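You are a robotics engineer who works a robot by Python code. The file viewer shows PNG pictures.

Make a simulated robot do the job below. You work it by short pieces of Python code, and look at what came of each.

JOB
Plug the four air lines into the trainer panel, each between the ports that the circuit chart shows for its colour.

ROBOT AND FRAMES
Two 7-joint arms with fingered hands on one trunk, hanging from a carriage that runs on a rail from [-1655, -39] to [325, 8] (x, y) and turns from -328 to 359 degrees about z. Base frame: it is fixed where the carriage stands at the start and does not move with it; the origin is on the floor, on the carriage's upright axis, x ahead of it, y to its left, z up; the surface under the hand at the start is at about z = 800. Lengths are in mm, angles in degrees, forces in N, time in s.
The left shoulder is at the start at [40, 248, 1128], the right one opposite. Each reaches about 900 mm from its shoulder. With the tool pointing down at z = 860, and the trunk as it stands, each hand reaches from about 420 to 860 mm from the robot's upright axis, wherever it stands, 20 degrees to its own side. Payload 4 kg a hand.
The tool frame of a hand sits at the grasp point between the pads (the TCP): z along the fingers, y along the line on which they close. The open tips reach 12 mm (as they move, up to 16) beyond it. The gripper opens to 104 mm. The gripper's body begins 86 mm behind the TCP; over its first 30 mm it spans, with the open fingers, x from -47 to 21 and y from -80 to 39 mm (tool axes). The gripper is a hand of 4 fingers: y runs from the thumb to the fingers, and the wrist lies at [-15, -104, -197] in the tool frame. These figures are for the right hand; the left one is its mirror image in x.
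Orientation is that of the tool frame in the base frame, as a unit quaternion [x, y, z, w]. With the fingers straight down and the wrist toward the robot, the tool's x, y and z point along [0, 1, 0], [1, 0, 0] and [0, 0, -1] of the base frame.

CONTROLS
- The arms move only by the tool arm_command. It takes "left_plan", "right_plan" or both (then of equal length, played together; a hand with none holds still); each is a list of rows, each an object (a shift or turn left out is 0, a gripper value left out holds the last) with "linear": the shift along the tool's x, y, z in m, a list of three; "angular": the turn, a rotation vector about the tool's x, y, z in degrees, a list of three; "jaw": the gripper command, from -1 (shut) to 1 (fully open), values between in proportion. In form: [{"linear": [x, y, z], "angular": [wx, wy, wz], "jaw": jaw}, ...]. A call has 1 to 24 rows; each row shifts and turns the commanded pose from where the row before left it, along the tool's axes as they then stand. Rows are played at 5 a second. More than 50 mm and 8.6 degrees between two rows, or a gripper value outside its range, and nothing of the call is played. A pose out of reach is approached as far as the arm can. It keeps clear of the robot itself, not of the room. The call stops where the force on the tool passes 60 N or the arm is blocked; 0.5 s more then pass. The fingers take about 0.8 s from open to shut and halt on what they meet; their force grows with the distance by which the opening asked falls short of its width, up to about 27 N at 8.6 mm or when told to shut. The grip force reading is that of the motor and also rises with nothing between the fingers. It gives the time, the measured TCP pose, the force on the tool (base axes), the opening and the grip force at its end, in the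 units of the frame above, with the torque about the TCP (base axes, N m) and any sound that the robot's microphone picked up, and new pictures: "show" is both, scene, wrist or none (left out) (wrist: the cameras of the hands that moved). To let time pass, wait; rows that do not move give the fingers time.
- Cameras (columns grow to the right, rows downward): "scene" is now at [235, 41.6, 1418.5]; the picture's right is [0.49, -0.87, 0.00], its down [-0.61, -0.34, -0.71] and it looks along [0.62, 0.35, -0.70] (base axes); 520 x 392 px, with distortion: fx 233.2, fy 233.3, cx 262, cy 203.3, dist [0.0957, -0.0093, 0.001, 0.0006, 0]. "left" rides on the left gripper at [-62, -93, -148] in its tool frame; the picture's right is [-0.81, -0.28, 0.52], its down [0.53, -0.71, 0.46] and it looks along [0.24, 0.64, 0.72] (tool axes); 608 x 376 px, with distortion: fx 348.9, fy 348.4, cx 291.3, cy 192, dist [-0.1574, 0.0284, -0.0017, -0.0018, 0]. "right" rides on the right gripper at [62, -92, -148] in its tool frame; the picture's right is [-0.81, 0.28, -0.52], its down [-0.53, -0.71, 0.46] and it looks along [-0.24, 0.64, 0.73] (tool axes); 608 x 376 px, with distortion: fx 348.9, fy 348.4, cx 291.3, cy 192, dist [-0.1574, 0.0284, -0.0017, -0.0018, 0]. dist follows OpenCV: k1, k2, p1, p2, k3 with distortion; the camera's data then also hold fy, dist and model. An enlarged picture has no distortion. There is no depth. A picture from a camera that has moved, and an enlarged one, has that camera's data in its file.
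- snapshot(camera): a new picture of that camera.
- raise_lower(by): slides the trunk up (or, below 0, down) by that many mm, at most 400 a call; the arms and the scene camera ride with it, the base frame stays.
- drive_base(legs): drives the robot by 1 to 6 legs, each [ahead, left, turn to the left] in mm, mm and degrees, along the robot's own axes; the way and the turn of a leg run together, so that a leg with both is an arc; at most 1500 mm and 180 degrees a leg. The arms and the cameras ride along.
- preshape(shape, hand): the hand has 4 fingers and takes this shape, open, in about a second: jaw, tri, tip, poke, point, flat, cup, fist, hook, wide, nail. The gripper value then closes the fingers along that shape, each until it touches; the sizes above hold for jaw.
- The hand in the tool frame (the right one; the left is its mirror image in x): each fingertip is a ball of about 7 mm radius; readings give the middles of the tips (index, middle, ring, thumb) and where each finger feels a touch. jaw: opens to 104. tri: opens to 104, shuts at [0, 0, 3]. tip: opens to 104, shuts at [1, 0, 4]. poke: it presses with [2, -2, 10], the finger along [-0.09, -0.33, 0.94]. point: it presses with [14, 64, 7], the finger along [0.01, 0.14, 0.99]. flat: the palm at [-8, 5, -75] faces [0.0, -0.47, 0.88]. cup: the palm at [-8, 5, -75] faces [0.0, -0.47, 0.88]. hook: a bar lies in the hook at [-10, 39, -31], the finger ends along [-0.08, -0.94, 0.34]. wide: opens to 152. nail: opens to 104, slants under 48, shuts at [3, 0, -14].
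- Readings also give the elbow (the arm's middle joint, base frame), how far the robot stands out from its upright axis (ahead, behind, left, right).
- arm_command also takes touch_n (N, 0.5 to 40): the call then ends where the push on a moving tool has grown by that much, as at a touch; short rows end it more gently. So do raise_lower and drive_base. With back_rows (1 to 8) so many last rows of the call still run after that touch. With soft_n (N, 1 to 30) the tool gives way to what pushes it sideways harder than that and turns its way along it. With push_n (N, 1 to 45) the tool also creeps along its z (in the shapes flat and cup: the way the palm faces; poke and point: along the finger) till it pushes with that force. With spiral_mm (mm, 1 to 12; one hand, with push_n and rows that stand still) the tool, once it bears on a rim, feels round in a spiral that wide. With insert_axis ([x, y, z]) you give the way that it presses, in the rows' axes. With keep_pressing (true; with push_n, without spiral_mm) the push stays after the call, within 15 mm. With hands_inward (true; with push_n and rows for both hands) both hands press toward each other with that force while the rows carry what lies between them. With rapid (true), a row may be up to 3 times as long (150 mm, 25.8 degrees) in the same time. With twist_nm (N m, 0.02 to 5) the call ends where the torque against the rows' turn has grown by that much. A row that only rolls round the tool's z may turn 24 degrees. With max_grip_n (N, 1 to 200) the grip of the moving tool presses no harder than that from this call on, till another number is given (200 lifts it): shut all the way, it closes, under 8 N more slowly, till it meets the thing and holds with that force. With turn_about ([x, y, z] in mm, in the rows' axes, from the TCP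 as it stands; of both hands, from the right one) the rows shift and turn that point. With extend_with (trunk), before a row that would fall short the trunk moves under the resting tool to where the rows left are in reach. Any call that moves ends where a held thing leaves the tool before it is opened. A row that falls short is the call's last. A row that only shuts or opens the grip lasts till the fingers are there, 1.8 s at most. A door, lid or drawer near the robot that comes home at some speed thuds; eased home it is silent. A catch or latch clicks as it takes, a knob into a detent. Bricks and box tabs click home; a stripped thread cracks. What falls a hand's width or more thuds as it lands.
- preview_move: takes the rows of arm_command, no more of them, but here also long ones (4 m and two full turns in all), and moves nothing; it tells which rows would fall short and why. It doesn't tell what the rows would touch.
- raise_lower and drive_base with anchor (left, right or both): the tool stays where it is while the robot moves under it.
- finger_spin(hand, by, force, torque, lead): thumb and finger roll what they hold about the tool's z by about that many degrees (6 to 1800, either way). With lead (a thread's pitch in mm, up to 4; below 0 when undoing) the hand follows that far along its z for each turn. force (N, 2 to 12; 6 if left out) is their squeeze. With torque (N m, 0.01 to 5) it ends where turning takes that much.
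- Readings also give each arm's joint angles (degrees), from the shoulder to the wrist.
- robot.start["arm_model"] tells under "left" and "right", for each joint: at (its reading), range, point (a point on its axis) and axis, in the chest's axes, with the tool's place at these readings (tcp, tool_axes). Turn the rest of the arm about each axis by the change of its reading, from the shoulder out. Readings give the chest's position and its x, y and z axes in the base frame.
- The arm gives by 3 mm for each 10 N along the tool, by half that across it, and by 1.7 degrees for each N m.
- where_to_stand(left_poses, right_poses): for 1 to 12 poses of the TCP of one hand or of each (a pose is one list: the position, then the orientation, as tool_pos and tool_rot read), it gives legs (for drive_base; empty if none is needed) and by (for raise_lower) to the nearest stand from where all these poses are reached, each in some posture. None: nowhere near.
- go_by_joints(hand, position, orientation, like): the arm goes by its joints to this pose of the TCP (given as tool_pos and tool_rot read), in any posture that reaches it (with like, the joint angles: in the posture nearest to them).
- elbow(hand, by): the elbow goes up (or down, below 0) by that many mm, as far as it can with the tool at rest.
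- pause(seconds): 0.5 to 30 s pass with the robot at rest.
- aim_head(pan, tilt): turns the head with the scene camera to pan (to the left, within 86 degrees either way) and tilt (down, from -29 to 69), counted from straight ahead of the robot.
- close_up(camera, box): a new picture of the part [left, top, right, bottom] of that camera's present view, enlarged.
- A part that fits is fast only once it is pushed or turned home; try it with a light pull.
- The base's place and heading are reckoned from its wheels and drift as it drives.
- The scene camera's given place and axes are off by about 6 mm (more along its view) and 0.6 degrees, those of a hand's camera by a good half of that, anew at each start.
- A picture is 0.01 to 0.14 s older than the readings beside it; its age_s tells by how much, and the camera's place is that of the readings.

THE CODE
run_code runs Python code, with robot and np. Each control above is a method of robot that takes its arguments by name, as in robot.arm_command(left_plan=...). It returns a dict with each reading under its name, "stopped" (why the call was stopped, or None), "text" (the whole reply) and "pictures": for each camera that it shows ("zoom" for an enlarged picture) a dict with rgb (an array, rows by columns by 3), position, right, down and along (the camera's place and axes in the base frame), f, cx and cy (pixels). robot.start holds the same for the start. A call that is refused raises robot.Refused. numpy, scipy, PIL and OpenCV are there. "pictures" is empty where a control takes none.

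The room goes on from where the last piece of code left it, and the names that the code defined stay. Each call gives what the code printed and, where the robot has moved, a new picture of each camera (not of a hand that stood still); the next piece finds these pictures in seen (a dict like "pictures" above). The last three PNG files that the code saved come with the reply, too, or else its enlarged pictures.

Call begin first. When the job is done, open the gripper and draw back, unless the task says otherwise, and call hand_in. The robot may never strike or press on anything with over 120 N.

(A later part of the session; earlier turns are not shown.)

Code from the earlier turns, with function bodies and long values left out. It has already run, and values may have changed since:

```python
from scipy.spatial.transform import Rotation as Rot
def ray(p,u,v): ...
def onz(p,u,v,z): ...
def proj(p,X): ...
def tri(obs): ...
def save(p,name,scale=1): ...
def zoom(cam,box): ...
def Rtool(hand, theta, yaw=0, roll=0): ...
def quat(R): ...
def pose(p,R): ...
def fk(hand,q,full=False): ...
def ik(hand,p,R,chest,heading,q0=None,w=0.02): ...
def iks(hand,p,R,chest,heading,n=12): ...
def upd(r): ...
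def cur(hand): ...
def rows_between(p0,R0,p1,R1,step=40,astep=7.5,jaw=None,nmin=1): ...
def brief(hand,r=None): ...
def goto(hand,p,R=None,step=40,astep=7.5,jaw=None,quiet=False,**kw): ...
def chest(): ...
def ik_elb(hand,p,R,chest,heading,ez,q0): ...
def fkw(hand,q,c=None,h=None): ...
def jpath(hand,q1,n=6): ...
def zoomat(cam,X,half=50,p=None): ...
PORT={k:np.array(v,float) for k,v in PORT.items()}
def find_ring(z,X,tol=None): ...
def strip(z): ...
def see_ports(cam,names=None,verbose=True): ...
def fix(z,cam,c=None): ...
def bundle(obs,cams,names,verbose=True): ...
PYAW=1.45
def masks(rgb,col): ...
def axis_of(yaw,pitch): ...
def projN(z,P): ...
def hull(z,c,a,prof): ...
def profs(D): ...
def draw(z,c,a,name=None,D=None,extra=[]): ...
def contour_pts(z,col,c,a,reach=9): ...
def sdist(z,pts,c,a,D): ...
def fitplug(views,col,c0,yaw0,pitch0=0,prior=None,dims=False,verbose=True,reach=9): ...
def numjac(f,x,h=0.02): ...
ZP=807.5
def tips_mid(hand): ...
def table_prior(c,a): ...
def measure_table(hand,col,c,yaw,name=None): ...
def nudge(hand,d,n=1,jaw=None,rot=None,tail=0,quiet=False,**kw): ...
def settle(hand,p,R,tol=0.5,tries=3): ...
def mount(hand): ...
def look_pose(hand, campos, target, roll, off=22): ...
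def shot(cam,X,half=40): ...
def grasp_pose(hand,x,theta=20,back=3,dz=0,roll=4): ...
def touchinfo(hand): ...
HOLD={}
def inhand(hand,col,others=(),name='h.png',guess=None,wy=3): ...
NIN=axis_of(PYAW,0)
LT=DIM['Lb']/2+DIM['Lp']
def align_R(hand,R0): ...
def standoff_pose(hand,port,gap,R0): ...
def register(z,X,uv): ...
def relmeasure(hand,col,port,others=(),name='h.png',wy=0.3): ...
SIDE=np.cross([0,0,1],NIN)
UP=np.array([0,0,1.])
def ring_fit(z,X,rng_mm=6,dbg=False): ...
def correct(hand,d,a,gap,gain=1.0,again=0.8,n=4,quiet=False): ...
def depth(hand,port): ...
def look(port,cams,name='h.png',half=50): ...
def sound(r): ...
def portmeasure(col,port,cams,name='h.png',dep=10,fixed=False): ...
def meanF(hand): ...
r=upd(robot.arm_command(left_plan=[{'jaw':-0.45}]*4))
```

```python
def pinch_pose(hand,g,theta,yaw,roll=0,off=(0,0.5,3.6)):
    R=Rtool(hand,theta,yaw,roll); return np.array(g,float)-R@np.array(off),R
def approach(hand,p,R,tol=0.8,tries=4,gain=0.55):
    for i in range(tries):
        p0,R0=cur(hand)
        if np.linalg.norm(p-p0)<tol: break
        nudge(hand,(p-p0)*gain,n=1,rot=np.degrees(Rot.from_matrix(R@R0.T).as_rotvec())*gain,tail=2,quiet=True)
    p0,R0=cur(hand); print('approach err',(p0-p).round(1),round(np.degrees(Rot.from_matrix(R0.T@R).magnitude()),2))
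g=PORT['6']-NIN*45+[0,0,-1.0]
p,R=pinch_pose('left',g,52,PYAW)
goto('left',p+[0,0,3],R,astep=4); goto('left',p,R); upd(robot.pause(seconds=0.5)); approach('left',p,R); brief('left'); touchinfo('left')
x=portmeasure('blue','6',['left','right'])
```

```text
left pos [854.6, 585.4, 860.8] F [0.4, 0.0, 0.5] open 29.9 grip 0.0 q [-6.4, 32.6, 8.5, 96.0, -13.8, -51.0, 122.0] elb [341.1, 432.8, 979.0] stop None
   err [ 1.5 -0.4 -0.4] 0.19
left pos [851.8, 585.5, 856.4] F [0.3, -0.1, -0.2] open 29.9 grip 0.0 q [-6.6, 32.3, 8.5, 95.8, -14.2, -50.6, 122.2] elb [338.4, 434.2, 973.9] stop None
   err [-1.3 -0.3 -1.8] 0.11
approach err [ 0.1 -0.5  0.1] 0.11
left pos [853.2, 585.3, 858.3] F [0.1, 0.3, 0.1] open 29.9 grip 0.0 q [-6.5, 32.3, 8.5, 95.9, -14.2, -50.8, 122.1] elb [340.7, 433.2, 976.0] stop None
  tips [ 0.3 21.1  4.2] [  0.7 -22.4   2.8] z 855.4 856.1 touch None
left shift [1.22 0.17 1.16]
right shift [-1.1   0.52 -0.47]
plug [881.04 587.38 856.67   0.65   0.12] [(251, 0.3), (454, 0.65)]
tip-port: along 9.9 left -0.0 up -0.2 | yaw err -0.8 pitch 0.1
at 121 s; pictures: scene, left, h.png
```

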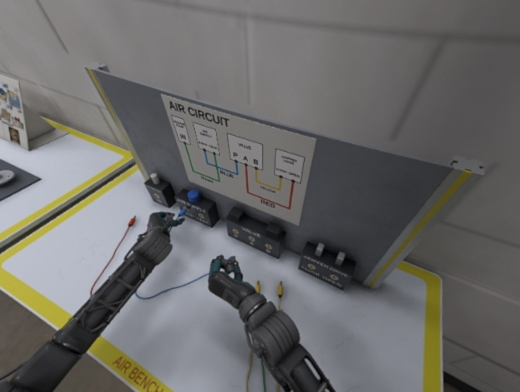

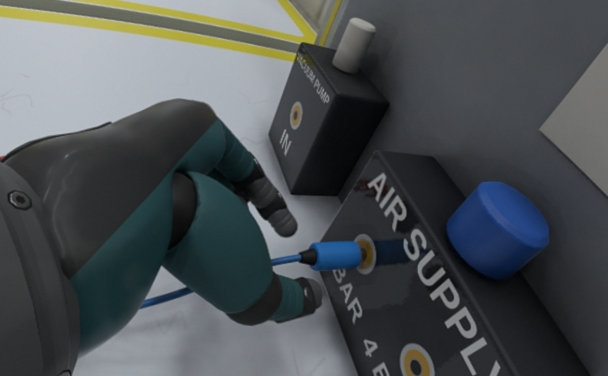

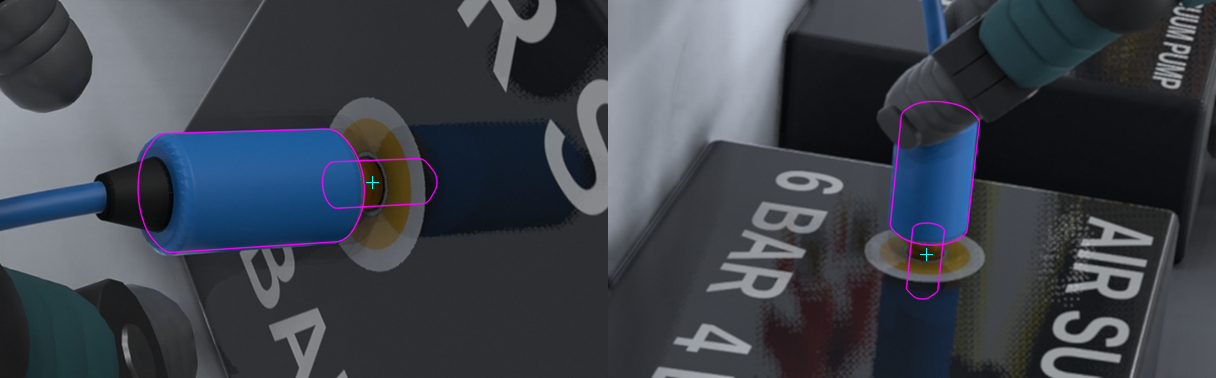

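```python
r=upd(robot.arm_command(left_plan=[{'jaw':-0.6},{'jaw':-0.75},{'jaw':-0.85},{'jaw':-0.9},{'jaw':-0.9},{'jaw':-0.9}],max_grip_n=25)); brief('left'); touchinfo('left')
def tipdepth(hand,port):
    t,R=cur(hand); d=t+R@tips_mid(hand)-PORT[port]; return np.array([d@NIN,d@SIDE,d[2]])
r=nudge('left',NIN*8,n=8,touch_n=4); touchinfo('left'); print(tipdepth('left','6'))
look('6',['left','right'])
```

```text
left pos [853.2, 585.3, 858.3] F [0.5, -0.2, 0.2] open 4.6 grip 0.0 q [-6.5, 32.3, 8.5, 95.9, -14.2, -50.8, 122.1] elb [340.7, 433.2, 976.0] stop None
  tips [-1.7  9.2  3.9] [ -0.1 -10.4   3.5] z 857.2 856.2 touch None
left pos [860.0, 586.4, 858.6] F [-2.6, 0.1, 0.5] open 7.4 grip 0.0 q [-4.9, 32.3, 8.0, 94.6, -14.1, -50.8, 121.6] elb [345.7, 435.6, 975.2] stop None
  tips [-1.   9.3  3.7] [  1.  -10.7   3.5] z 857.1 855.7 touch [[-2.9, 5.3, 7.1], None, None, [-2.3, -5.6, 5.9]]
[-38.09  -0.77  -0.55]
at 125 s; pictures: scene, left, h.png
```

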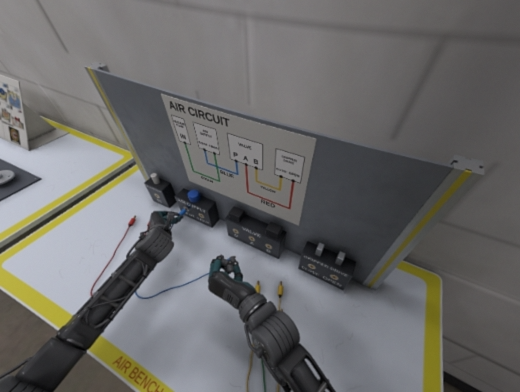

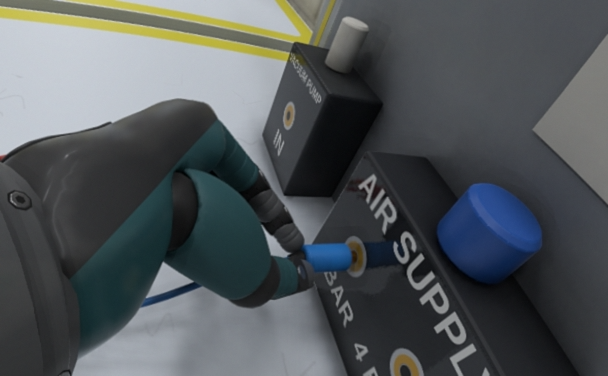

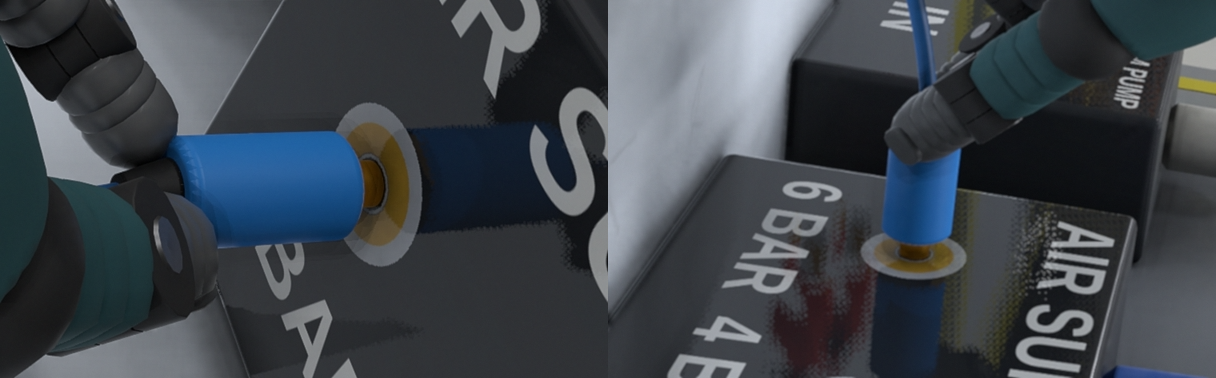

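```python
r=upd(robot.arm_command(left_plan=[{'jaw':-1}]*3,max_grip_n=30)); brief('left'); touchinfo('left')
for i in range(10):
    r=nudge('left',NIN*2.0,n=2,tail=2,quiet=True); print(tipdepth('left','6'),r['left_mean force'],r['left_grasp_force'],r['left_opening'],sound(r),r['stopped'],r['left_fingertips'][0],r['left_fingertips'][3])
    if r['left_mean force'][0]<-26 or tipdepth('left','6')[0]>-29 or sound(r): break
touchinfo('left')
look('6',['left','right'])
```

```text
left pos [858.6, 585.9, 859.6] F [-3.4, 0.3, -0.2] open 3.3 grip 0.0 q [-5.0, 32.3, 8.0, 94.7, -14.1, -50.7, 121.6] elb [346.8, 432.1, 974.8] stop None
  tips [-1.   9.3  3.7] [ -0.3 -10.    3.1] z 858.1 858.0 touch [[-2.8, 5.2, 7.3], None, None, [-2.3, -6.0, 6.4]]
[-38.11  -2.11  -0.7 ] [-5.33, -0.12, 0.58] 0.1 4.4 [] None [-1.0, 9.3, 3.7] [-0.5, -11.6, 3.6]
[-37.48  -0.49   0.26] [-8.33, -1.77, 2.3] 0.0 5.2 [] None [-1.3, 9.1, 3.9] [0.2, -11.1, 2.7]
[-35.04   0.25  -1.81] [-10.06, -1.2, 1.8] 0.2 6.1 [] None [-0.3, 10.7, 4.5] [0.2, -11.1, 2.7]
[-34.73  -0.26  -1.49] [-11.91, -1.74, 1.58] 0.1 4.9 [] None [-0.6, 9.9, 3.8] [0.2, -11.1, 2.7]
[-35.42   0.16  -0.89] [-13.95, -2.02, 1.95] 0.0 5.3 [] None [-0.6, 9.9, 3.8] [0.2, -11.1, 2.7]
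[-33.87  -0.37  -0.74] [-18.25, -2.46, 2.34] 0.0 7.0 [] None [-1.3, 10.1, 4.2] [0.2, -11.1, 2.7]
[-33.89  -0.32  -2.67] [-20.7, -2.62, 3.14] 0.1 3.7 [] None [-0.6, 10.1, 4.5] [1.2, -12.2, 2.9]
[-29.47  -0.5   -0.68] [-18.4, -3.68, 2.68] 0.0 7.6 [('heard', 'snap')] None [-1.6, 9.8, 5.0] [-1.5, -11.1, 2.6]
  tips [-1.6  9.8  5. ] [ -1.5 -11.1   2.6] z 855.6 857.0 touch [[-2.4, 7.0, 6.0], None, None, [-2.7, -8.0, 5.9]]
at 140 s; pictures: scene, left, h.png
```

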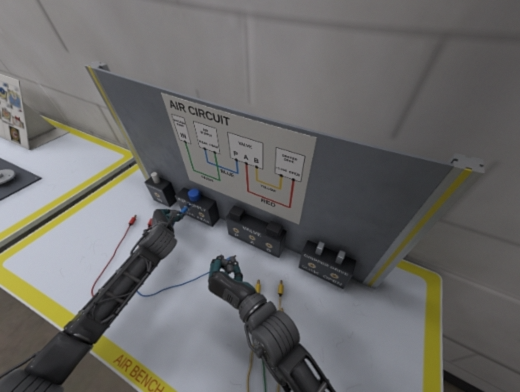

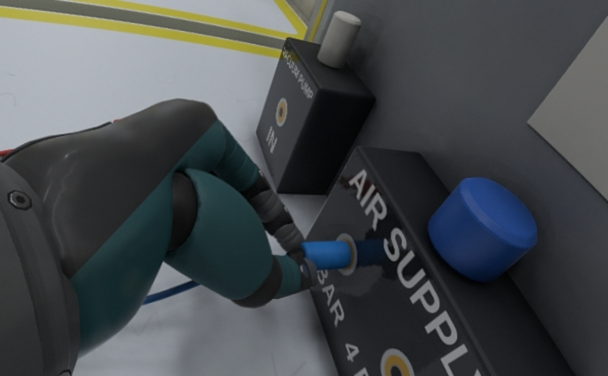

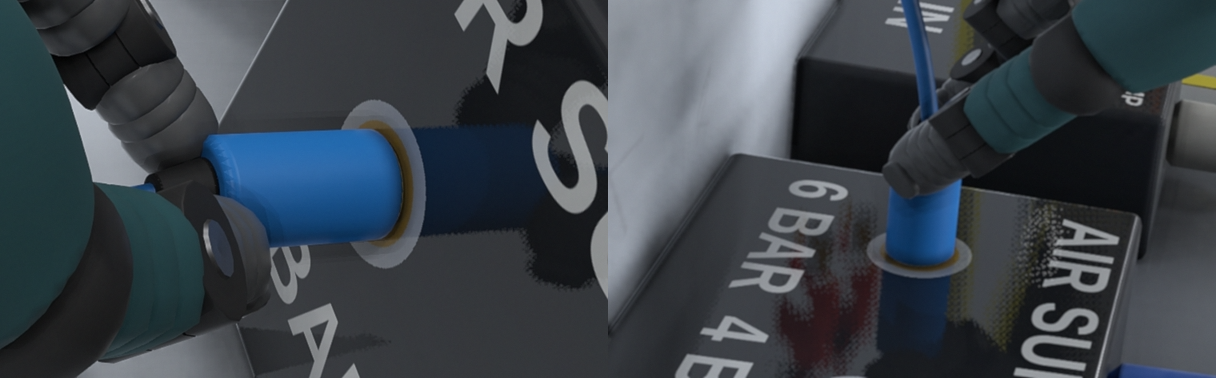

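```python
def unload(hand,jaw=None):
    for i in range(4):
        F=meanF(hand); f=F@NIN
        if abs(f)<2.5: break
        nudge(hand,NIN*np.clip(f*0.55,-10,10),n=2,quiet=True)
def pulltest(hand,port,col,cams):
    upd(robot.arm_command(**{hand+'_plan':[{'jaw':-0.5}]*3}))
    d=tipdepth(hand,port)
    nudge(hand,NIN*(-19-d[0]),n=3,tail=1,quiet=True)
    upd(robot.arm_command(**{hand+'_plan':[{'jaw':-0.7},{'jaw':-1},{'jaw':-1},{'jaw':-1}]},max_grip_n=22)); touchinfo(hand)
    F0=meanF(hand); d0=tipdepth(hand,port)
    for i in range(6):
        r=nudge(hand,-NIN*1.2,n=1,tail=3,quiet=True); F=np.array(r[hand+'_mean force'])
        print('  pull',round(F@NIN,1),'N, tips',tipdepth(hand,port),sound(r))
        if F@NIN>3.5: break
    nudge(hand,NIN*1.2*(i+1),n=2,quiet=True)
    upd(robot.arm_command(**{hand+'_plan':[{'jaw':-0.4}]*3}))
    nudge(hand,-NIN*25+[0,0,25],n=3,tail=1)
    return portmeasure(col,port,cams,dep=16)
unload('left')
x=pulltest('left','6','blue',['left','right'])
```

```text
tips [-1.2 12.   3.1] [ -1.1 -12.1   1.9] z 858.2 858.8 touch [[-1.3, 7.4, 3.6], None, None, [-0.5, -7.5, 1.7]]
  pull 0.0 N, tips [-20.16  -1.18   1.63] []
  pull 1.8 N, tips [-20.36  -1.17   1.54] []
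  pull 4.2 N, tips [-20.66  -1.26   1.54] []
left pos [853.7, 587.9, 884.2] F [-0.2, 0.7, 1.2] open 33.3 grip 0.0 q [-6.7, 33.9, 9.5, 99.1, -11.8, -53.8, 120.5] elb [343.0, 440.9, 982.0] stop None
left shift [0.4  1.56 1.19]
right shift [-1.98  1.21  1.02]
plug [888.24 587.96 856.6   -2.79   2.47] [(323, 0.48), (261, 0.62)]
tip-port: along 17.0 left -1.4 up 0.9 | yaw err -4.2 pitch 2.5
at 155 s; pictures: scene, right, left, h.png
```

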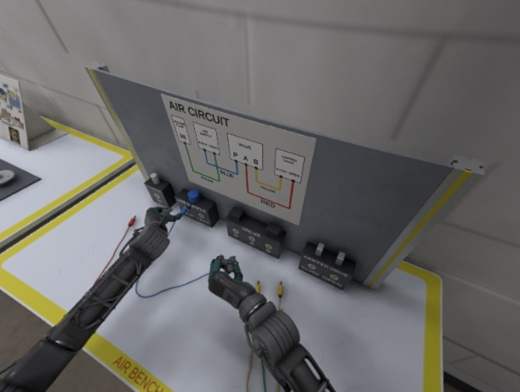

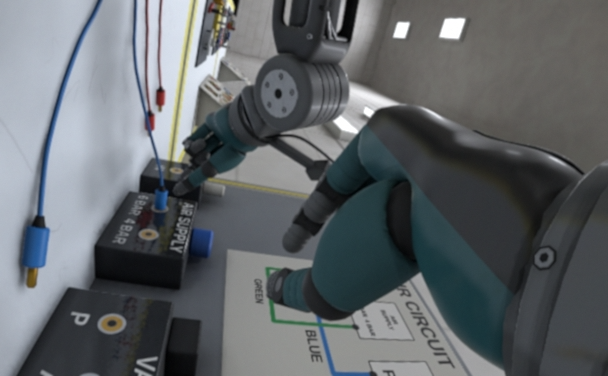

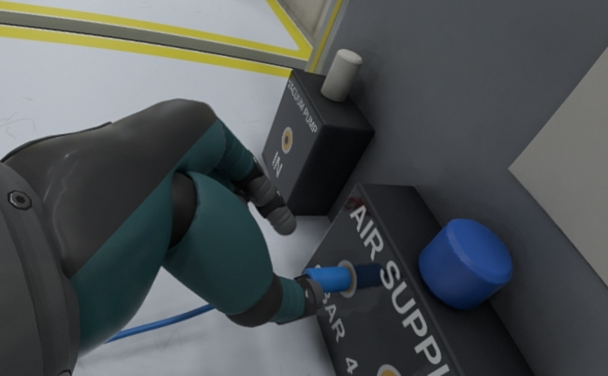

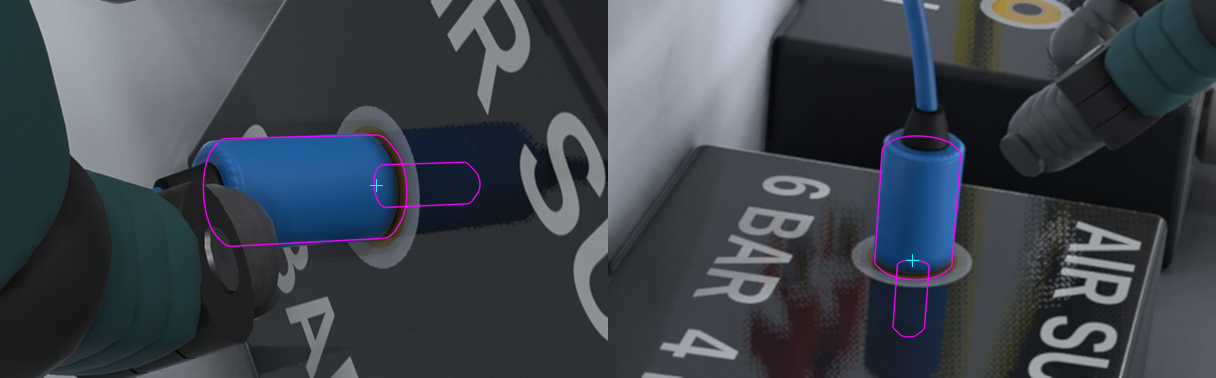

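```python
p,R=look_pose('right',np.array([680,-80,930.]),[880,367,850],-100)
goto('right',p,R)
nudge('left',[-30,0,50],n=2)
goto('left',[800,360,880],Rtool('left',20,-25,-2)); upd(robot.arm_command(left_plan=[{'jaw':-0.42}]*3))
xb2=measure_table('left','blue',[817,343,ZP],-25,'m.png')
p,R=grasp_pose('left',xb2,dz=22,roll=2,back=4)
goto('left',p,R); upd(robot.pause(seconds=0.5))
xb2=measure_table('left','blue',xb2[:3],xb2[3],'m2.png')
```

```text
right pos [772.8, 73.8, 974.3] F [0.9, 0.2, 0.5] open 12.4 grip 0.0 q [48.9, 44.1, -84.2, 113.7, -120.3, -6.8, 106.5] elb [542.1, -441.7, 1085.0] stop None
   err [-1.2 -0.1 -0.7] 0.15
left pos [824.2, 585.7, 934.9] F [-0.4, 0.0, -0.2] open 33.3 grip 0.0 q [-12.8, 36.5, 15.6, 110.1, -5.9, -60.1, 117.5] elb [314.8, 455.4, 992.3] stop None
left pos [798.1, 360.4, 879.5] F [-0.2, -0.5, -0.4] open 33.3 grip 0.1 q [0.0, 39.1, -13.4, 120.2, 3.0, -89.1, 96.1] elb [372.1, 455.1, 994.7] stop None
   err [-1.9  0.4 -0.5] 0.38
plug [817.85 344.03 807.52 -24.75  -0.01] [(365, 0.15)]
left pos [813.2, 346.4, 831.2] F [0.8, 0.0, 0.9] open 30.9 grip 0.1 q [1.4, 34.8, -17.7, 112.5, -2.0, -83.6, 98.1] elb [379.4, 432.9, 977.8] stop None
   err [-0.1  0.1 -1.3] 0.27
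plug [817.78 342.37 807.51 -25.16   0.  ] [(287, 0.13)]
at 161 s; pictures: scene, right, left, m.png, m2.png
```

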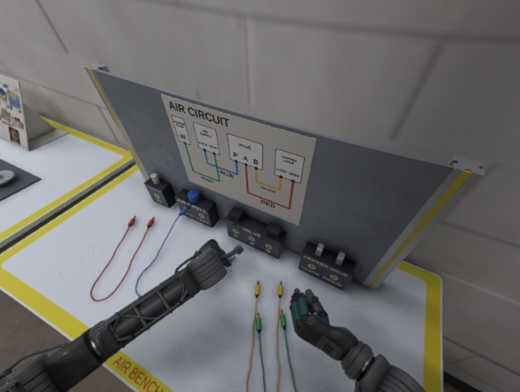

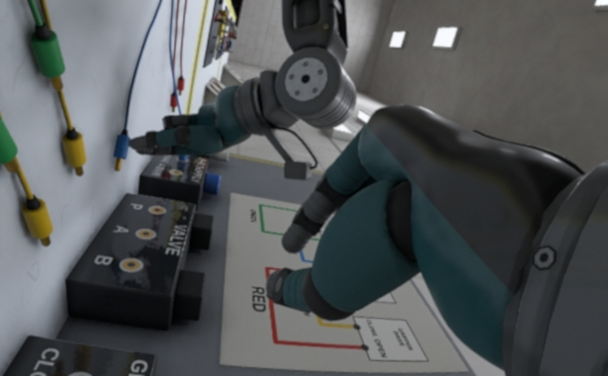

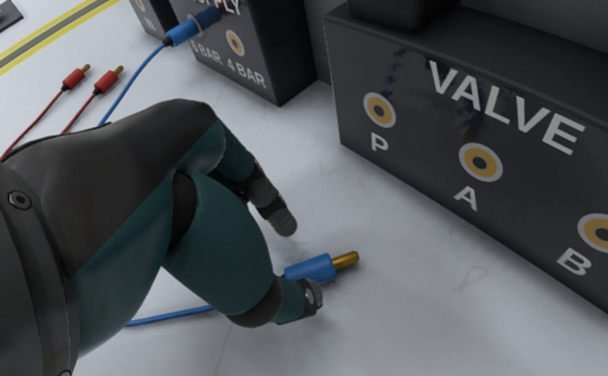

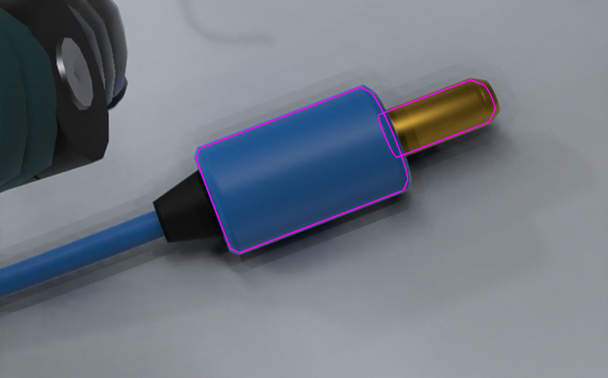

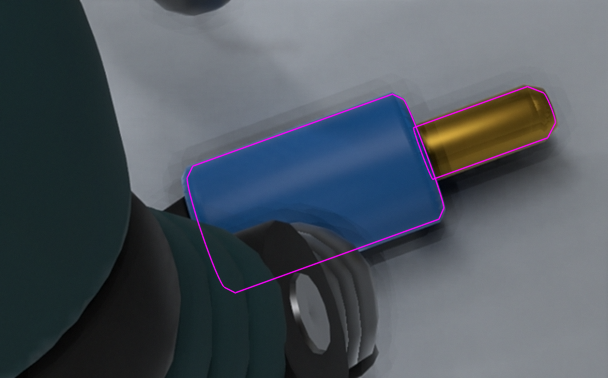

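```python
def pick(hand,col,x,theta=20,back=3,roll=2,yoff=0.6):
    p,R=grasp_pose(hand,x,theta=theta,dz=8,roll=roll,back=back); p=p-R@[0,yoff,0]
    goto(hand,p,R,step=8,quiet=True); upd(robot.pause(seconds=0.5)); approach(hand,p,R,tol=1.2)
    r=nudge(hand,[0,0,-13],n=13,touch_n=4); touchinfo(hand)
    if not r['stopped']: print('no touch'); 
    r=upd(robot.arm_command(**{hand+'_plan':[{'jaw':-1}]*3},max_grip_n=5)); touchinfo(hand)
    r=upd(robot.arm_command(**{hand+'_plan':[{'jaw':-1}]*4},max_grip_n=18)); brief(hand); touchinfo(hand)
    tc=r.get(hand+'_touch')
    ok=bool(tc and tc[0] and tc[3] and tc[0][1]-tc[3][1]>13)
    t,R=cur(hand); a=R.T@axis_of(x[3],0); HOLD[hand]=(np.array([0,0.8,4.0])+back*a,a)
    if not ok: print('grip doubtful'); return False
    nudge(hand,[0,0,16],n=3,quiet=True); nudge(hand,[0,0,30],n=3,tail=2); touchinfo(hand)
    return True
if pick('left','blue',xb2): x=inhand('left','blue',['right'],wy=0.5)
```

```text
approach err [-0.6 -0.6 -0.6] 0.24
left pos [815.0, 344.3, 813.8] F [-0.3, -1.0, 0.6] open 32.4 grip 0.0 q [1.1, 34.6, -19.2, 110.3, -3.1, -80.7, 99.2] elb [376.3, 432.0, 978.3] stop stopped in row 10 (left hand): the force on the tool changed by as much as was asked; the commanded pose now lies on the row's line, as far along as the tool got
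  tips [ 0.2 22.4  3.9] [  0.5 -23.3   2.9] z 809.4 811.7 touch [[5.1, 23.4, 11.1], None, None, None]
  tips [-1.2 10.6  3.3] [ -0.1 -14.5   2.7] z 810.7 811.7 touch [[-0.8, 6.4, 4.1], None, None, [-0.3, -9.0, 3.6]]
left pos [814.9, 344.1, 813.6] F [0.6, -0.8, 0.7] open 9.7 grip 18.1 q [1.1, 34.6, -19.2, 110.3, -3.1, -80.7, 99.2] elb [376.3, 432.0, 978.3] stop None
  tips [-0.6  9.5  3.6] [  0.3 -13.3   2.1] z 810.1 812.0 touch [[0.1, 6.8, 3.6], None, None, [-0.2, -8.0, 2.0]]
left pos [813.2, 343.8, 859.5] F [-0.2, -0.4, 0.0] open 9.3 grip 18.2 q [2.5, 35.5, -16.7, 115.9, -0.4, -87.0, 96.4] elb [381.9, 439.4, 982.0] stop None
  tips [-0.6  9.5  3.6] [ -2.1 -12.5   2.6] z 856.0 858.2 touch [[-0.7, 5.5, 3.5], None, None, [-0.4, -8.4, 2.5]]
plug [819.41 343.01 853.57 -24.29   0.77] [(283, 0.21), (452, 0.16)]
in hand centre [-3.56  2.13  7.57] axis [-0.94  0.02  0.33] tip world [846.53 330.78 853.97] yaw/pitch [-24.29   0.77]
at 171 s; pictures: scene, left, h.png
```

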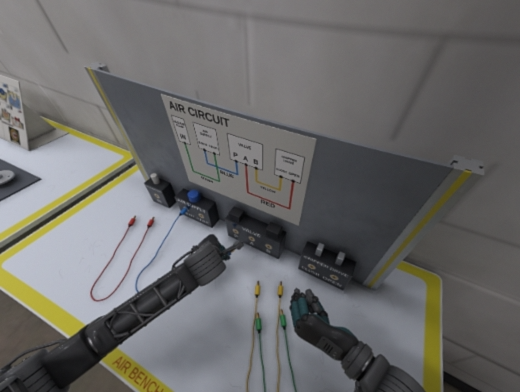

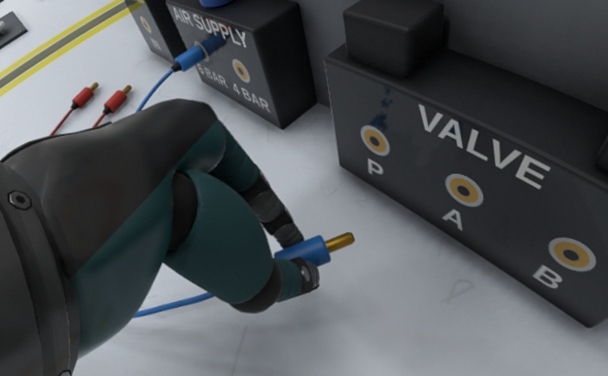

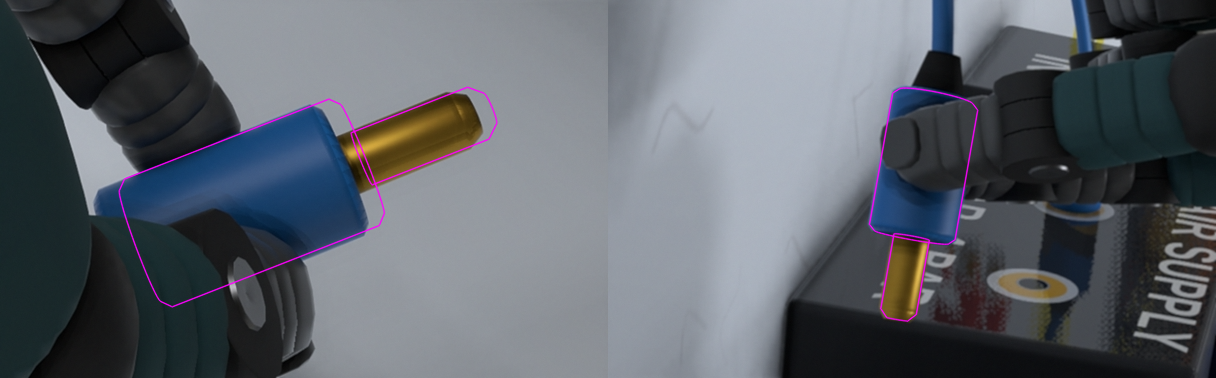

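```python
HOLD['left']=(np.array([-1.8,0.6,5.0]),np.array([-0.94,0.01,0.33])/np.linalg.norm([-0.94,0.01,0.33]))
p,R=standoff_pose('left','P',32,Rtool('left',20,PYAW,-4))
goto('left',p,R,step=10,astep=4); upd(robot.pause(seconds=0.5))
d,a=relmeasure('left','blue','P',['right'])
```

```text
left pos [842.6, 364.6, 858.7] F [0.0, 0.3, -0.4] open 9.1 grip 18.4 q [13.6, 24.8, -17.4, 103.1, -9.9, -102.1, 109.4] elb [443.5, 383.8, 966.5] stop None
   err [ 1.1 -1.  -0.4] 0.3
left shift [ 0.5  -0.16  0.07]
right shift [-1.72  0.89  0.08]
plug [847.05 365.36 853.14  -0.06  -0.38] [(263, 0.19), (418, 0.45)]
tip-port: along -29.9 left -1.4 up -2.0 | yaw err -1.5 pitch -0.4 hold (array([-2.36,  0.85,  6.77]), array([-0.94, -0.02,  0.34]))
at 174 s; pictures: scene, left, h.png
```

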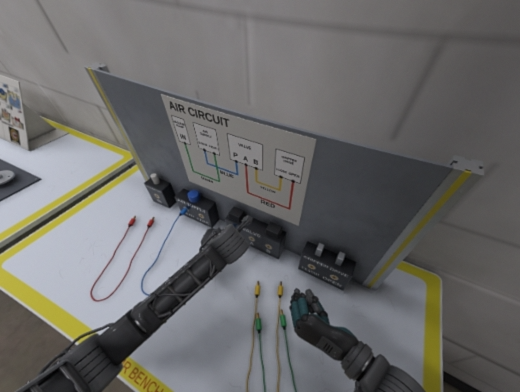

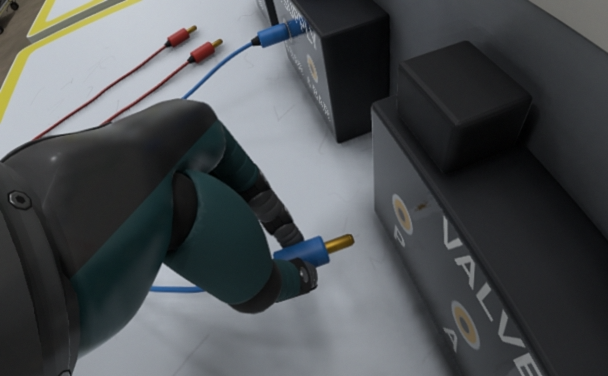

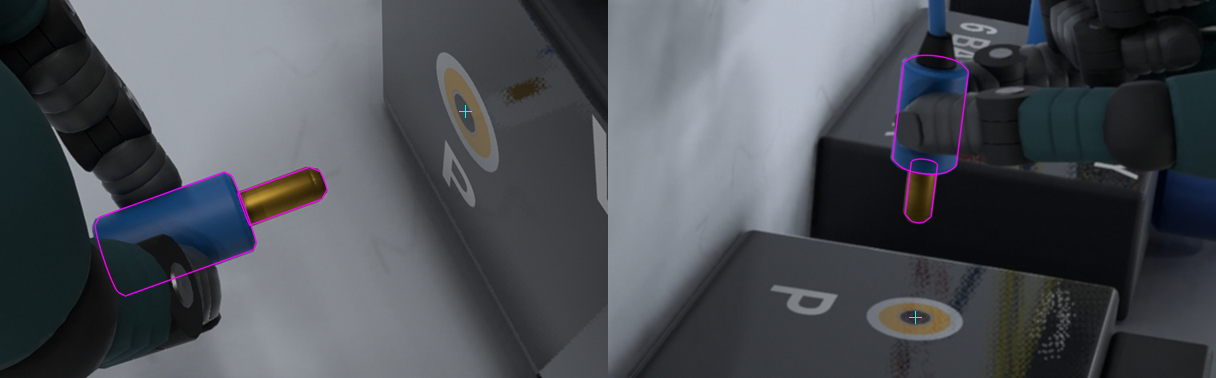

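```python
LASTSH={}
def relmeasure(hand,col,port,others=(),name='h.png',wy=0.3):
    t,R=cur(hand); cg,ag=HOLD[hand]; c0=t+R@cg; a0=R@ag; X=PORT[port]; views=[]
    for cam in (hand,)+tuple(others):
        p=robot.snapshot(camera=cam)['pictures'][cam]
        mid=(c0-a0*10+X)/2; span=np.linalg.norm(proj(p,c0-a0*16)-proj(p,X+NIN*12))
        z=fix(zoomat(cam,mid,max(44,span*(0.66 if cam==hand else 0.95)),p),cam)
        uv=ring_fit(z,X)
        if uv is None:
            s=LASTSH.get((cam,port),np.zeros(3)); z['position']=z['position']+s; print(cam,'no ring, use',s)
        else:
            z,s=register(z,X,uv); LASTSH[(cam,port)]=s; print(cam,'shift',s)
        views.append(z)
    def pr(c,a):
        ct=R.T@(c-t); at=R.T@a; s=-(ct[0]*at[0]+(ct[2]-3.5)*at[2])
        return [wy*((ct+at*s)[1])]
    x=fitplug(views,col,c0,np.degrees(np.arctan2(a0[1],a0[0])),np.degrees(np.arcsin(a0[2])),prior=pr)
    a=axis_of(*x[3:5]); HOLD[hand]=(R.T@(x[:3]-t),R.T@a)
    d=x[:3]+a*LT-X
    print('tip-port: along %.1f left %.1f up %.1f | yaw err %.1f pitch %.1f'%(d@NIN,d@SIDE,d[2],x[3]-PYAW,x[4]),'hold',HOLD[hand])
    ims=[draw(v,x[:3],a,extra=[X]) for v in views]; hh=max(i.shape[0] for i in ims)
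    save(np.hstack([np.pad(i,((0,hh-i.shape[0]),(0,0),(0,0))) for i in ims]),name)
    return d,a
LASTSH[('left','P')]=np.array([0.5,-0.16,0.07])
correct('left',d,a,8,gain=0.9)
d,a=relmeasure('left','blue','P',['right'])
```

```text
left pos [863.2, 367.6, 859.5] F [-0.3, -0.6, -0.6] open 9.1 grip 17.6 q [17.4, 23.1, -17.8, 98.2, -10.5, -101.4, 109.2] elb [458.9, 376.2, 969.7] stop None
left no ring, use [ 0.5  -0.16  0.07]
right shift [-1.66  0.87  0.11]
plug [866.88 366.87 854.36   0.91  -0.46] [(334, 0.16), (251, 0.85)]
tip-port: along -10.0 left 0.1 up -0.9 | yaw err -0.5 pitch -0.5 hold (array([-1.76, -0.51,  6.1 ]), array([-0.94, -0.02,  0.34]))
at 175 s; pictures: scene, left, h.png
```

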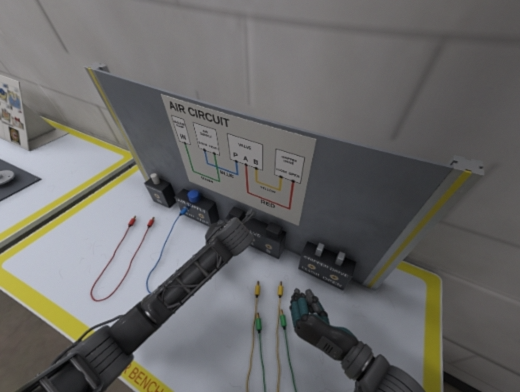

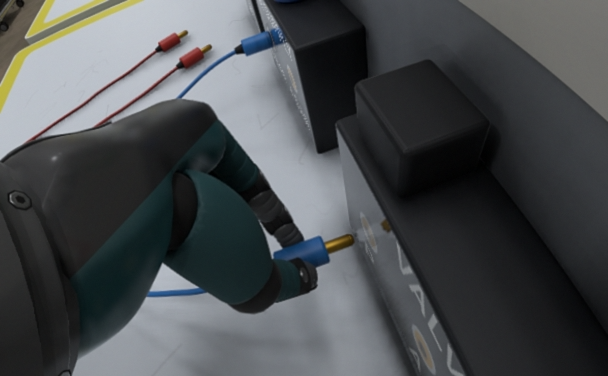

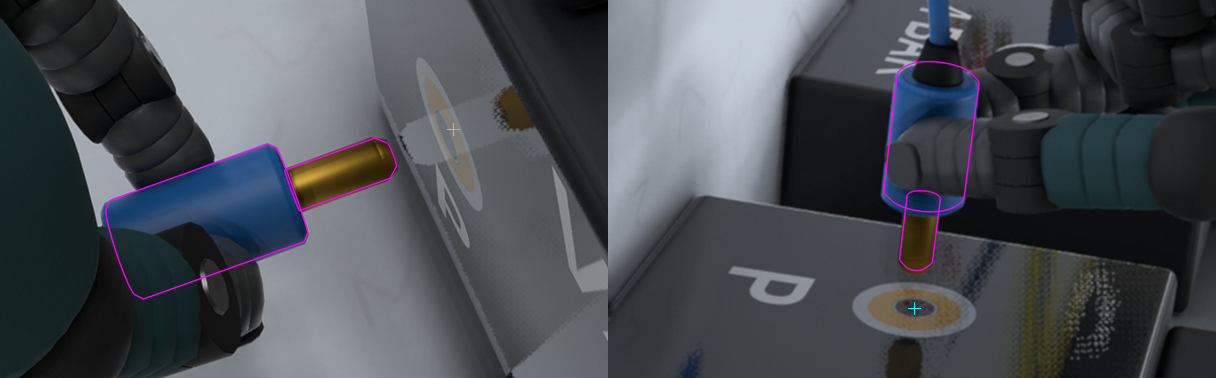

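```python
def slidein(hand,port,d,cams):
    lat=d-NIN*(d@NIN)
    r=nudge(hand,NIN*(-3-d@NIN)-0.8*lat,n=4,touch_n=4,quiet=True)
    r=nudge(hand,NIN*13,n=10,touch_n=5,quiet=True); dd=depth(hand,port); print('first',dd,r[hand+'_force'],r['stopped'])
    if dd[0]>2.5:
        r=nudge(hand,NIN*12,n=12,touch_n=11,quiet=True); dd=depth(hand,port); print('second',dd,r[hand+'_force'],r['stopped'],sound(r))
    touchinfo(hand); look(port,cams)
slidein('left','P',d,['left','right'])
```

```text
first [ 6.2  -0.75 -0.26] [-2.6, 2.0, 0.8] stopped in row 9 (left hand): the force on the tool changed by as much as was asked; the commanded pose now lies on the row's line, as far along as the tool got
second [11.13  0.35  0.14] [-11.8, 1.0, 2.0] None []
  tips [-2.  10.7  3.4] [  2.1 -11.6   2.2] z 857.2 858.5 touch [[-1.2, 6.7, 4.4], None, None, [1.7, -8.2, 2.3]]
at 181 s; pictures: scene, left, h.png
```

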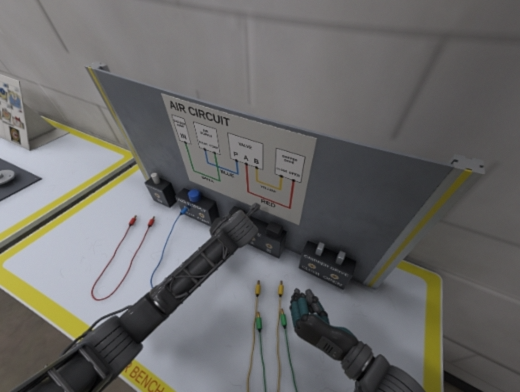

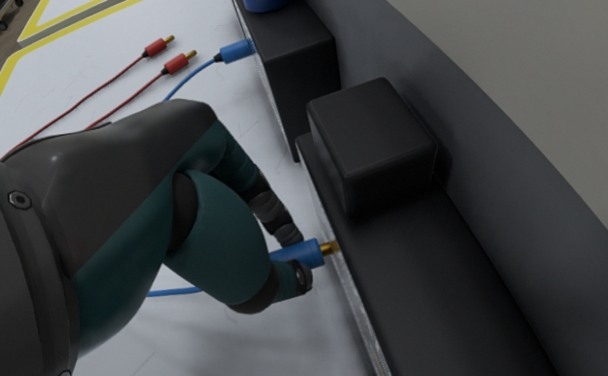

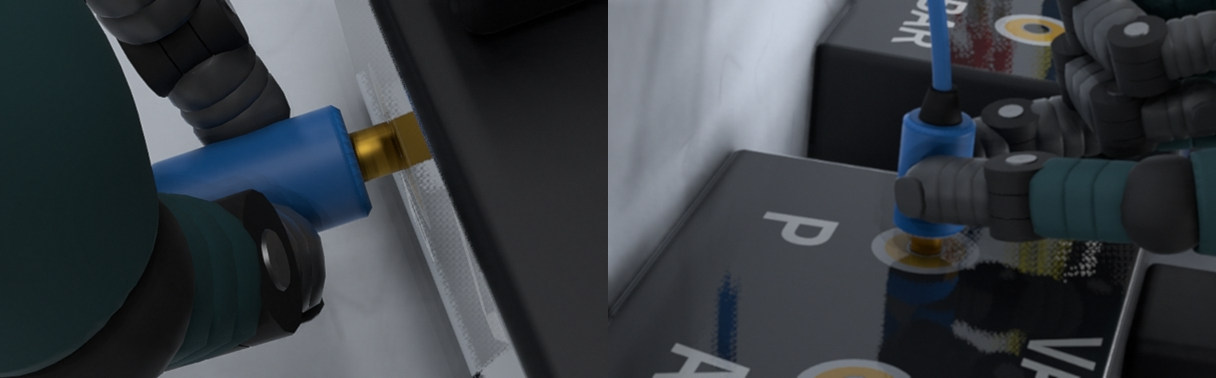

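```python
def reseat(hand,port,col,cams,theta=52,roll=0):
    unload(hand)
    upd(robot.arm_command(**{hand+'_plan':[{'jaw':-0.45}]*4}))
    d=tipdepth(hand,port); nudge(hand,NIN*(-45-d[0]),n=3,quiet=True)
    g=PORT[port]-NIN*45+[0,0,-1.0]
    p,R=pinch_pose(hand,g,theta,PYAW,roll)
    goto(hand,p+[0,0,1],R,astep=4); upd(robot.pause(seconds=0.5))
    x=portmeasure(col,port,cams)
    s=LASTSH.get((hand,port,'pm'),np.zeros(3))
    approach(hand,p-s*0.8,R); print(tipdepth(hand,port))
    return x
def portmeasure(col,port,cams,name='h.png',dep=10):
    X=PORT[port]; c0=X+NIN*(dep-LT); views=[]
    for i,cam in enumerate(cams):
        z=fix(zoomat(cam,X-NIN*14,70 if i==0 else 44),cam)
        uv=ring_fit(z,X,rng_mm=4); LASTSH[(cam,port,'pm')]=np.zeros(3)
        if uv is None: print(cam,'no ring')
        else: z,s=register(z,X,uv); print(cam,'shift',s); LASTSH[(cam,port,'pm')]=s
        views.append(z)
    def pr(c,a):
        s=((X-c)@NIN)/(a@NIN); e=c+a*s-X; return [1.5*e@SIDE,1.5*e[2]]
    x=fitplug(views,col,c0,PYAW,0,prior=pr,reach=5); a=axis_of(*x[3:5]); d=x[:3]+a*LT-X
    print('tip-port: along %.1f left %.1f up %.1f | yaw err %.1f pitch %.1f'%(d@NIN,d@SIDE,d[2],x[3]-PYAW,x[4]))
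    ims=[draw(v,x[:3],a,extra=[X]) for v in views]; hh=max(i.shape[0] for i in ims)
    save(np.hstack([np.pad(i,((0,hh-i.shape[0]),(0,0),(0,0))) for i in ims]),name)
    return x
def look(port,cams,name='h.png',half=50):
    ims=[zoomat(cm,PORT[port]-NIN*14,half+(25 if i==0 else 0))['rgb'] for i,cm in enumerate(cams)]; hh=max(i.shape[0] for i in ims)
    save(np.hstack([np.pad(i,((0,hh-i.shape[0]),(0,0),(0,0))) for i in ims]),name)
def shoulder(hand,port,cams):
    upd(robot.arm_command(**{hand+'_plan':[{'jaw':-0.6},{'jaw':-0.75},{'jaw':-0.85},{'jaw':-0.9},{'jaw':-0.9},{'jaw':-0.9}]},max_grip_n=25))
    r=nudge(hand,NIN*9,n=9,touch_n=4); touchinfo(hand); print(tipdepth(hand,port))
    look(port,cams,'h2.png')
x=reseat('left','P','blue',['left','right'])
shoulder('left','P',['left','right'])
```

```text
left pos [859.0, 366.1, 855.8] F [0.5, 0.1, -0.5] open 29.0 grip 0.0 q [-0.1, 26.2, -19.5, 106.6, -32.2, -75.7, 138.0] elb [370.6, 391.9, 954.8] stop None
   err [ 0.2  0.3 -1.4] 0.52
left shift [ 0.62 -1.74 -0.65]
right shift [-1.05  0.26 -1.73]
plug [887.82 366.74 855.29   2.25  -1.39] [(358, 0.63), (256, 0.59)]
tip-port: along 10.9 left 0.1 up -0.4 | yaw err 0.8 pitch -1.4
approach err [ 0.4 -0.3  1.4] 0.2
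[-45.49   1.3    0.79]
left pos [859.1, 367.7, 858.3] F [-2.8, -0.5, 0.9] open 10.9 grip 4.7 q [0.2, 26.7, -19.8, 106.6, -32.1, -76.0, 138.9] elb [374.1, 391.7, 954.9] stop stopped in row 5 (left hand): the force on the tool changed by as much as was asked; the commanded pose now lies on the row's line, as far along as the tool got
  tips [-1.5  7.4  1.9] [-0.1 -8.2  1.3] z 858.3 857.6 touch [[-2.3, 1.2, 5.6], None, None, [-1.6, -3.1, 5.1]]
[-45.74   0.99   2.97]
at 195 s; pictures: scene, left, h.png, h2.png
```

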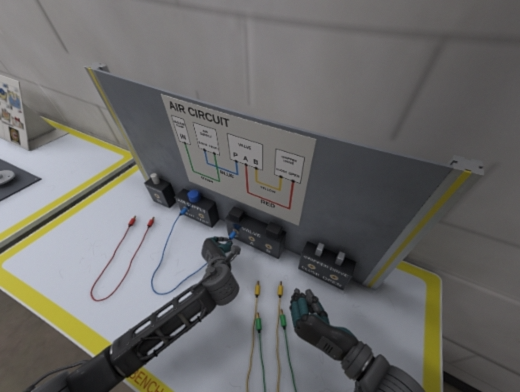

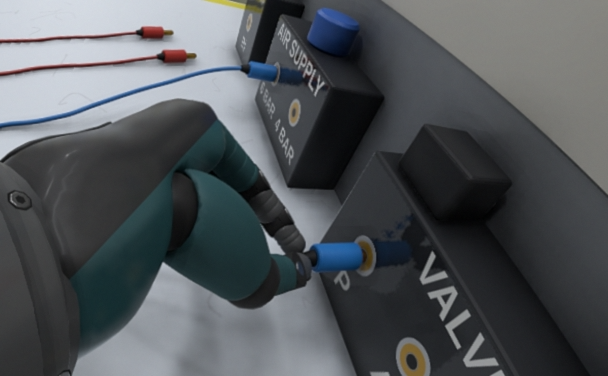

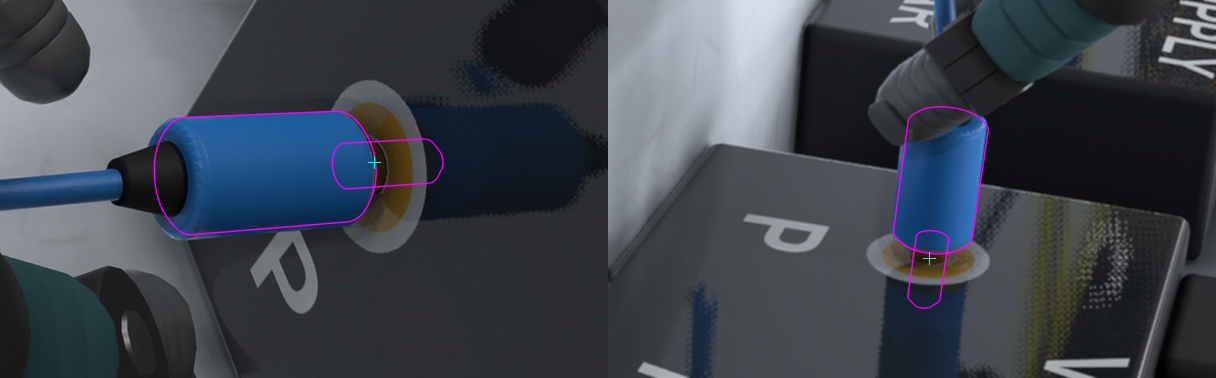

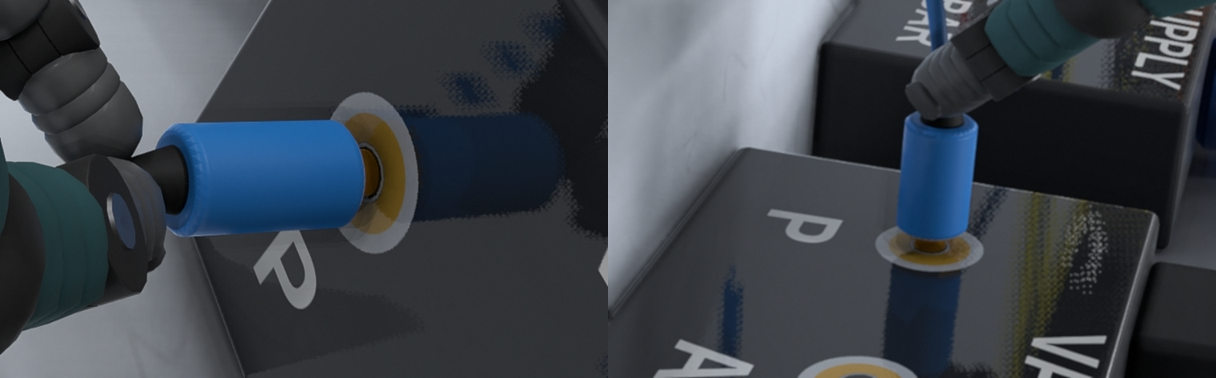

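```python
upd(robot.arm_command(left_plan=[{'jaw':-0.6}]*3)); touchinfo('left')
nudge('left',[0,0,-1.5]+NIN*1.0,n=1,tail=2)
upd(robot.arm_command(left_plan=[{'jaw':-0.82}]*4)); touchinfo('left'); brief('left')
r=nudge('left',NIN*10,n=10,touch_n=4); touchinfo('left'); print(tipdepth('left','P'))
look('P',['left','right'])
```

```text
tips [-0.5 17.6  4.8] [ -0.2 -18.    3.5] z 854.6 855.2 touch None
left pos [861.4, 368.1, 856.8] F [0.4, -0.6, -0.4] open 20.7 grip 0.1 q [0.5, 26.6, -19.9, 106.2, -32.1, -75.7, 139.0] elb [372.8, 391.3, 955.5] stop None
  tips [-0.8 11.5  4.3] [ -0.3 -12.1   3.5] z 854.7 854.8 touch None
left pos [861.3, 368.0, 856.7] F [0.4, 0.1, -0.2] open 8.6 grip 0.0 q [0.5, 26.6, -19.9, 106.1, -32.2, -75.7, 139.0] elb [372.8, 391.3, 955.5] stop None
left pos [871.0, 366.8, 855.5] F [-1.4, 0.2, -0.5] open 8.5 grip 0.0 q [2.2, 25.7, -20.1, 104.2, -32.1, -75.2, 138.5] elb [380.2, 388.7, 954.0] stop None
  tips [-0.8 12.6  4.2] [  0.6 -14.4   4.3] z 853.5 852.4 touch [[-1.0, 6.9, 4.0], None, None, [-0.6, -8.2, 3.5]]
[-32.21  -0.71  -2.01]
at 201 s; pictures: scene, left, h.png
```

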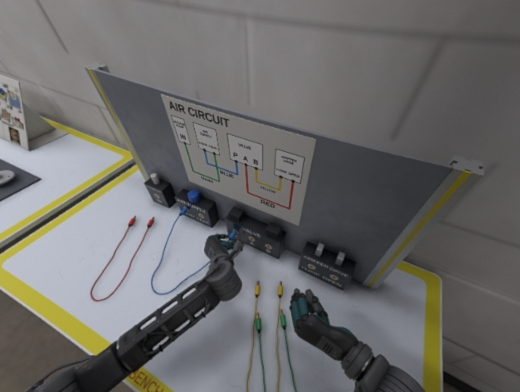

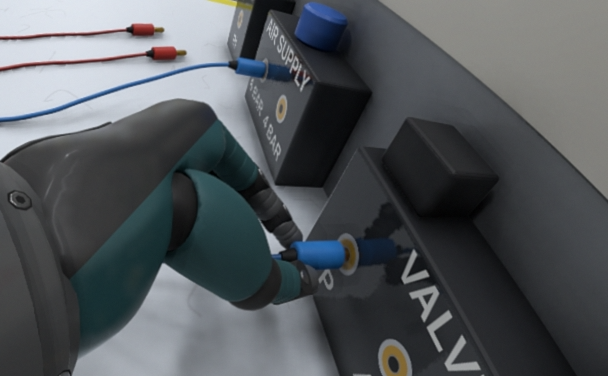

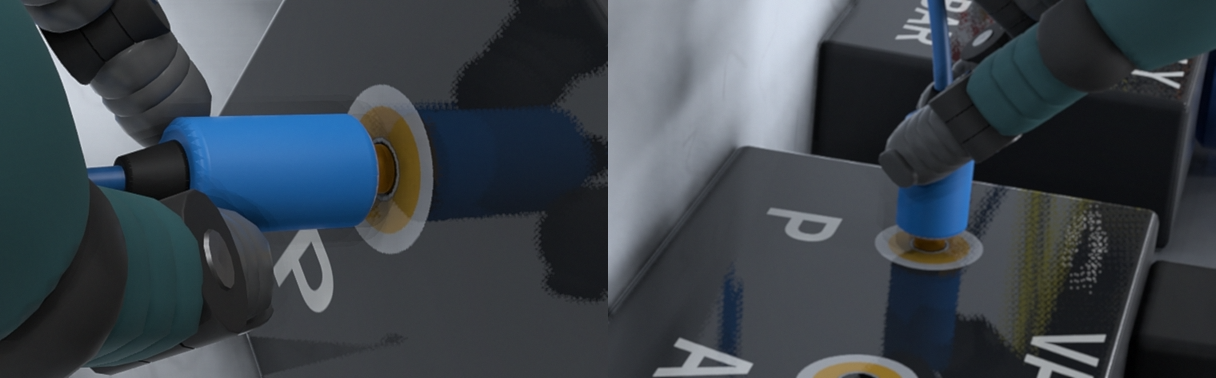

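```python
upd(robot.arm_command(left_plan=[{'jaw':-0.6}]*3))
def tipsto(hand,port,along,left=0,up=0,tol=0.8):
    tgt=np.array([along,left,up])
    for i in range(4):
        e=tgt-tipdepth(hand,port)
        if np.linalg.norm(e)<tol: break
        g=0.85 if np.linalg.norm(e)>4 else 0.55
        nudge(hand,g*(NIN*e[0]+SIDE*e[1]+UP*e[2]),n=2,tail=2,quiet=True)
    print('tips',tipdepth(hand,port))
tipsto('left','P',-40,0,0)
upd(robot.arm_command(left_plan=[{'jaw':-0.75},{'jaw':-0.85}]+[{'jaw':-1}]*4,max_grip_n=25)); touchinfo('left'); brief('left')
look('P',['left','right'])
```

```text
tips [-40.27  -0.18   0.3 ]
  tips [-2.   6.8  3.4] [-0.1 -8.9  2. ] z 857.6 857.0 touch [[-0.4, 2.7, 4.9], None, None, [-0.5, -2.7, 4.8]]
left pos [862.6, 366.3, 858.1] F [-1.9, -0.8, 2.9] open 8.4 grip 5.4 q [0.5, 26.1, -19.7, 106.1, -32.4, -75.7, 138.6] elb [373.7, 387.0, 953.5] stop None
at 208 s; pictures: scene, left, h.png
```

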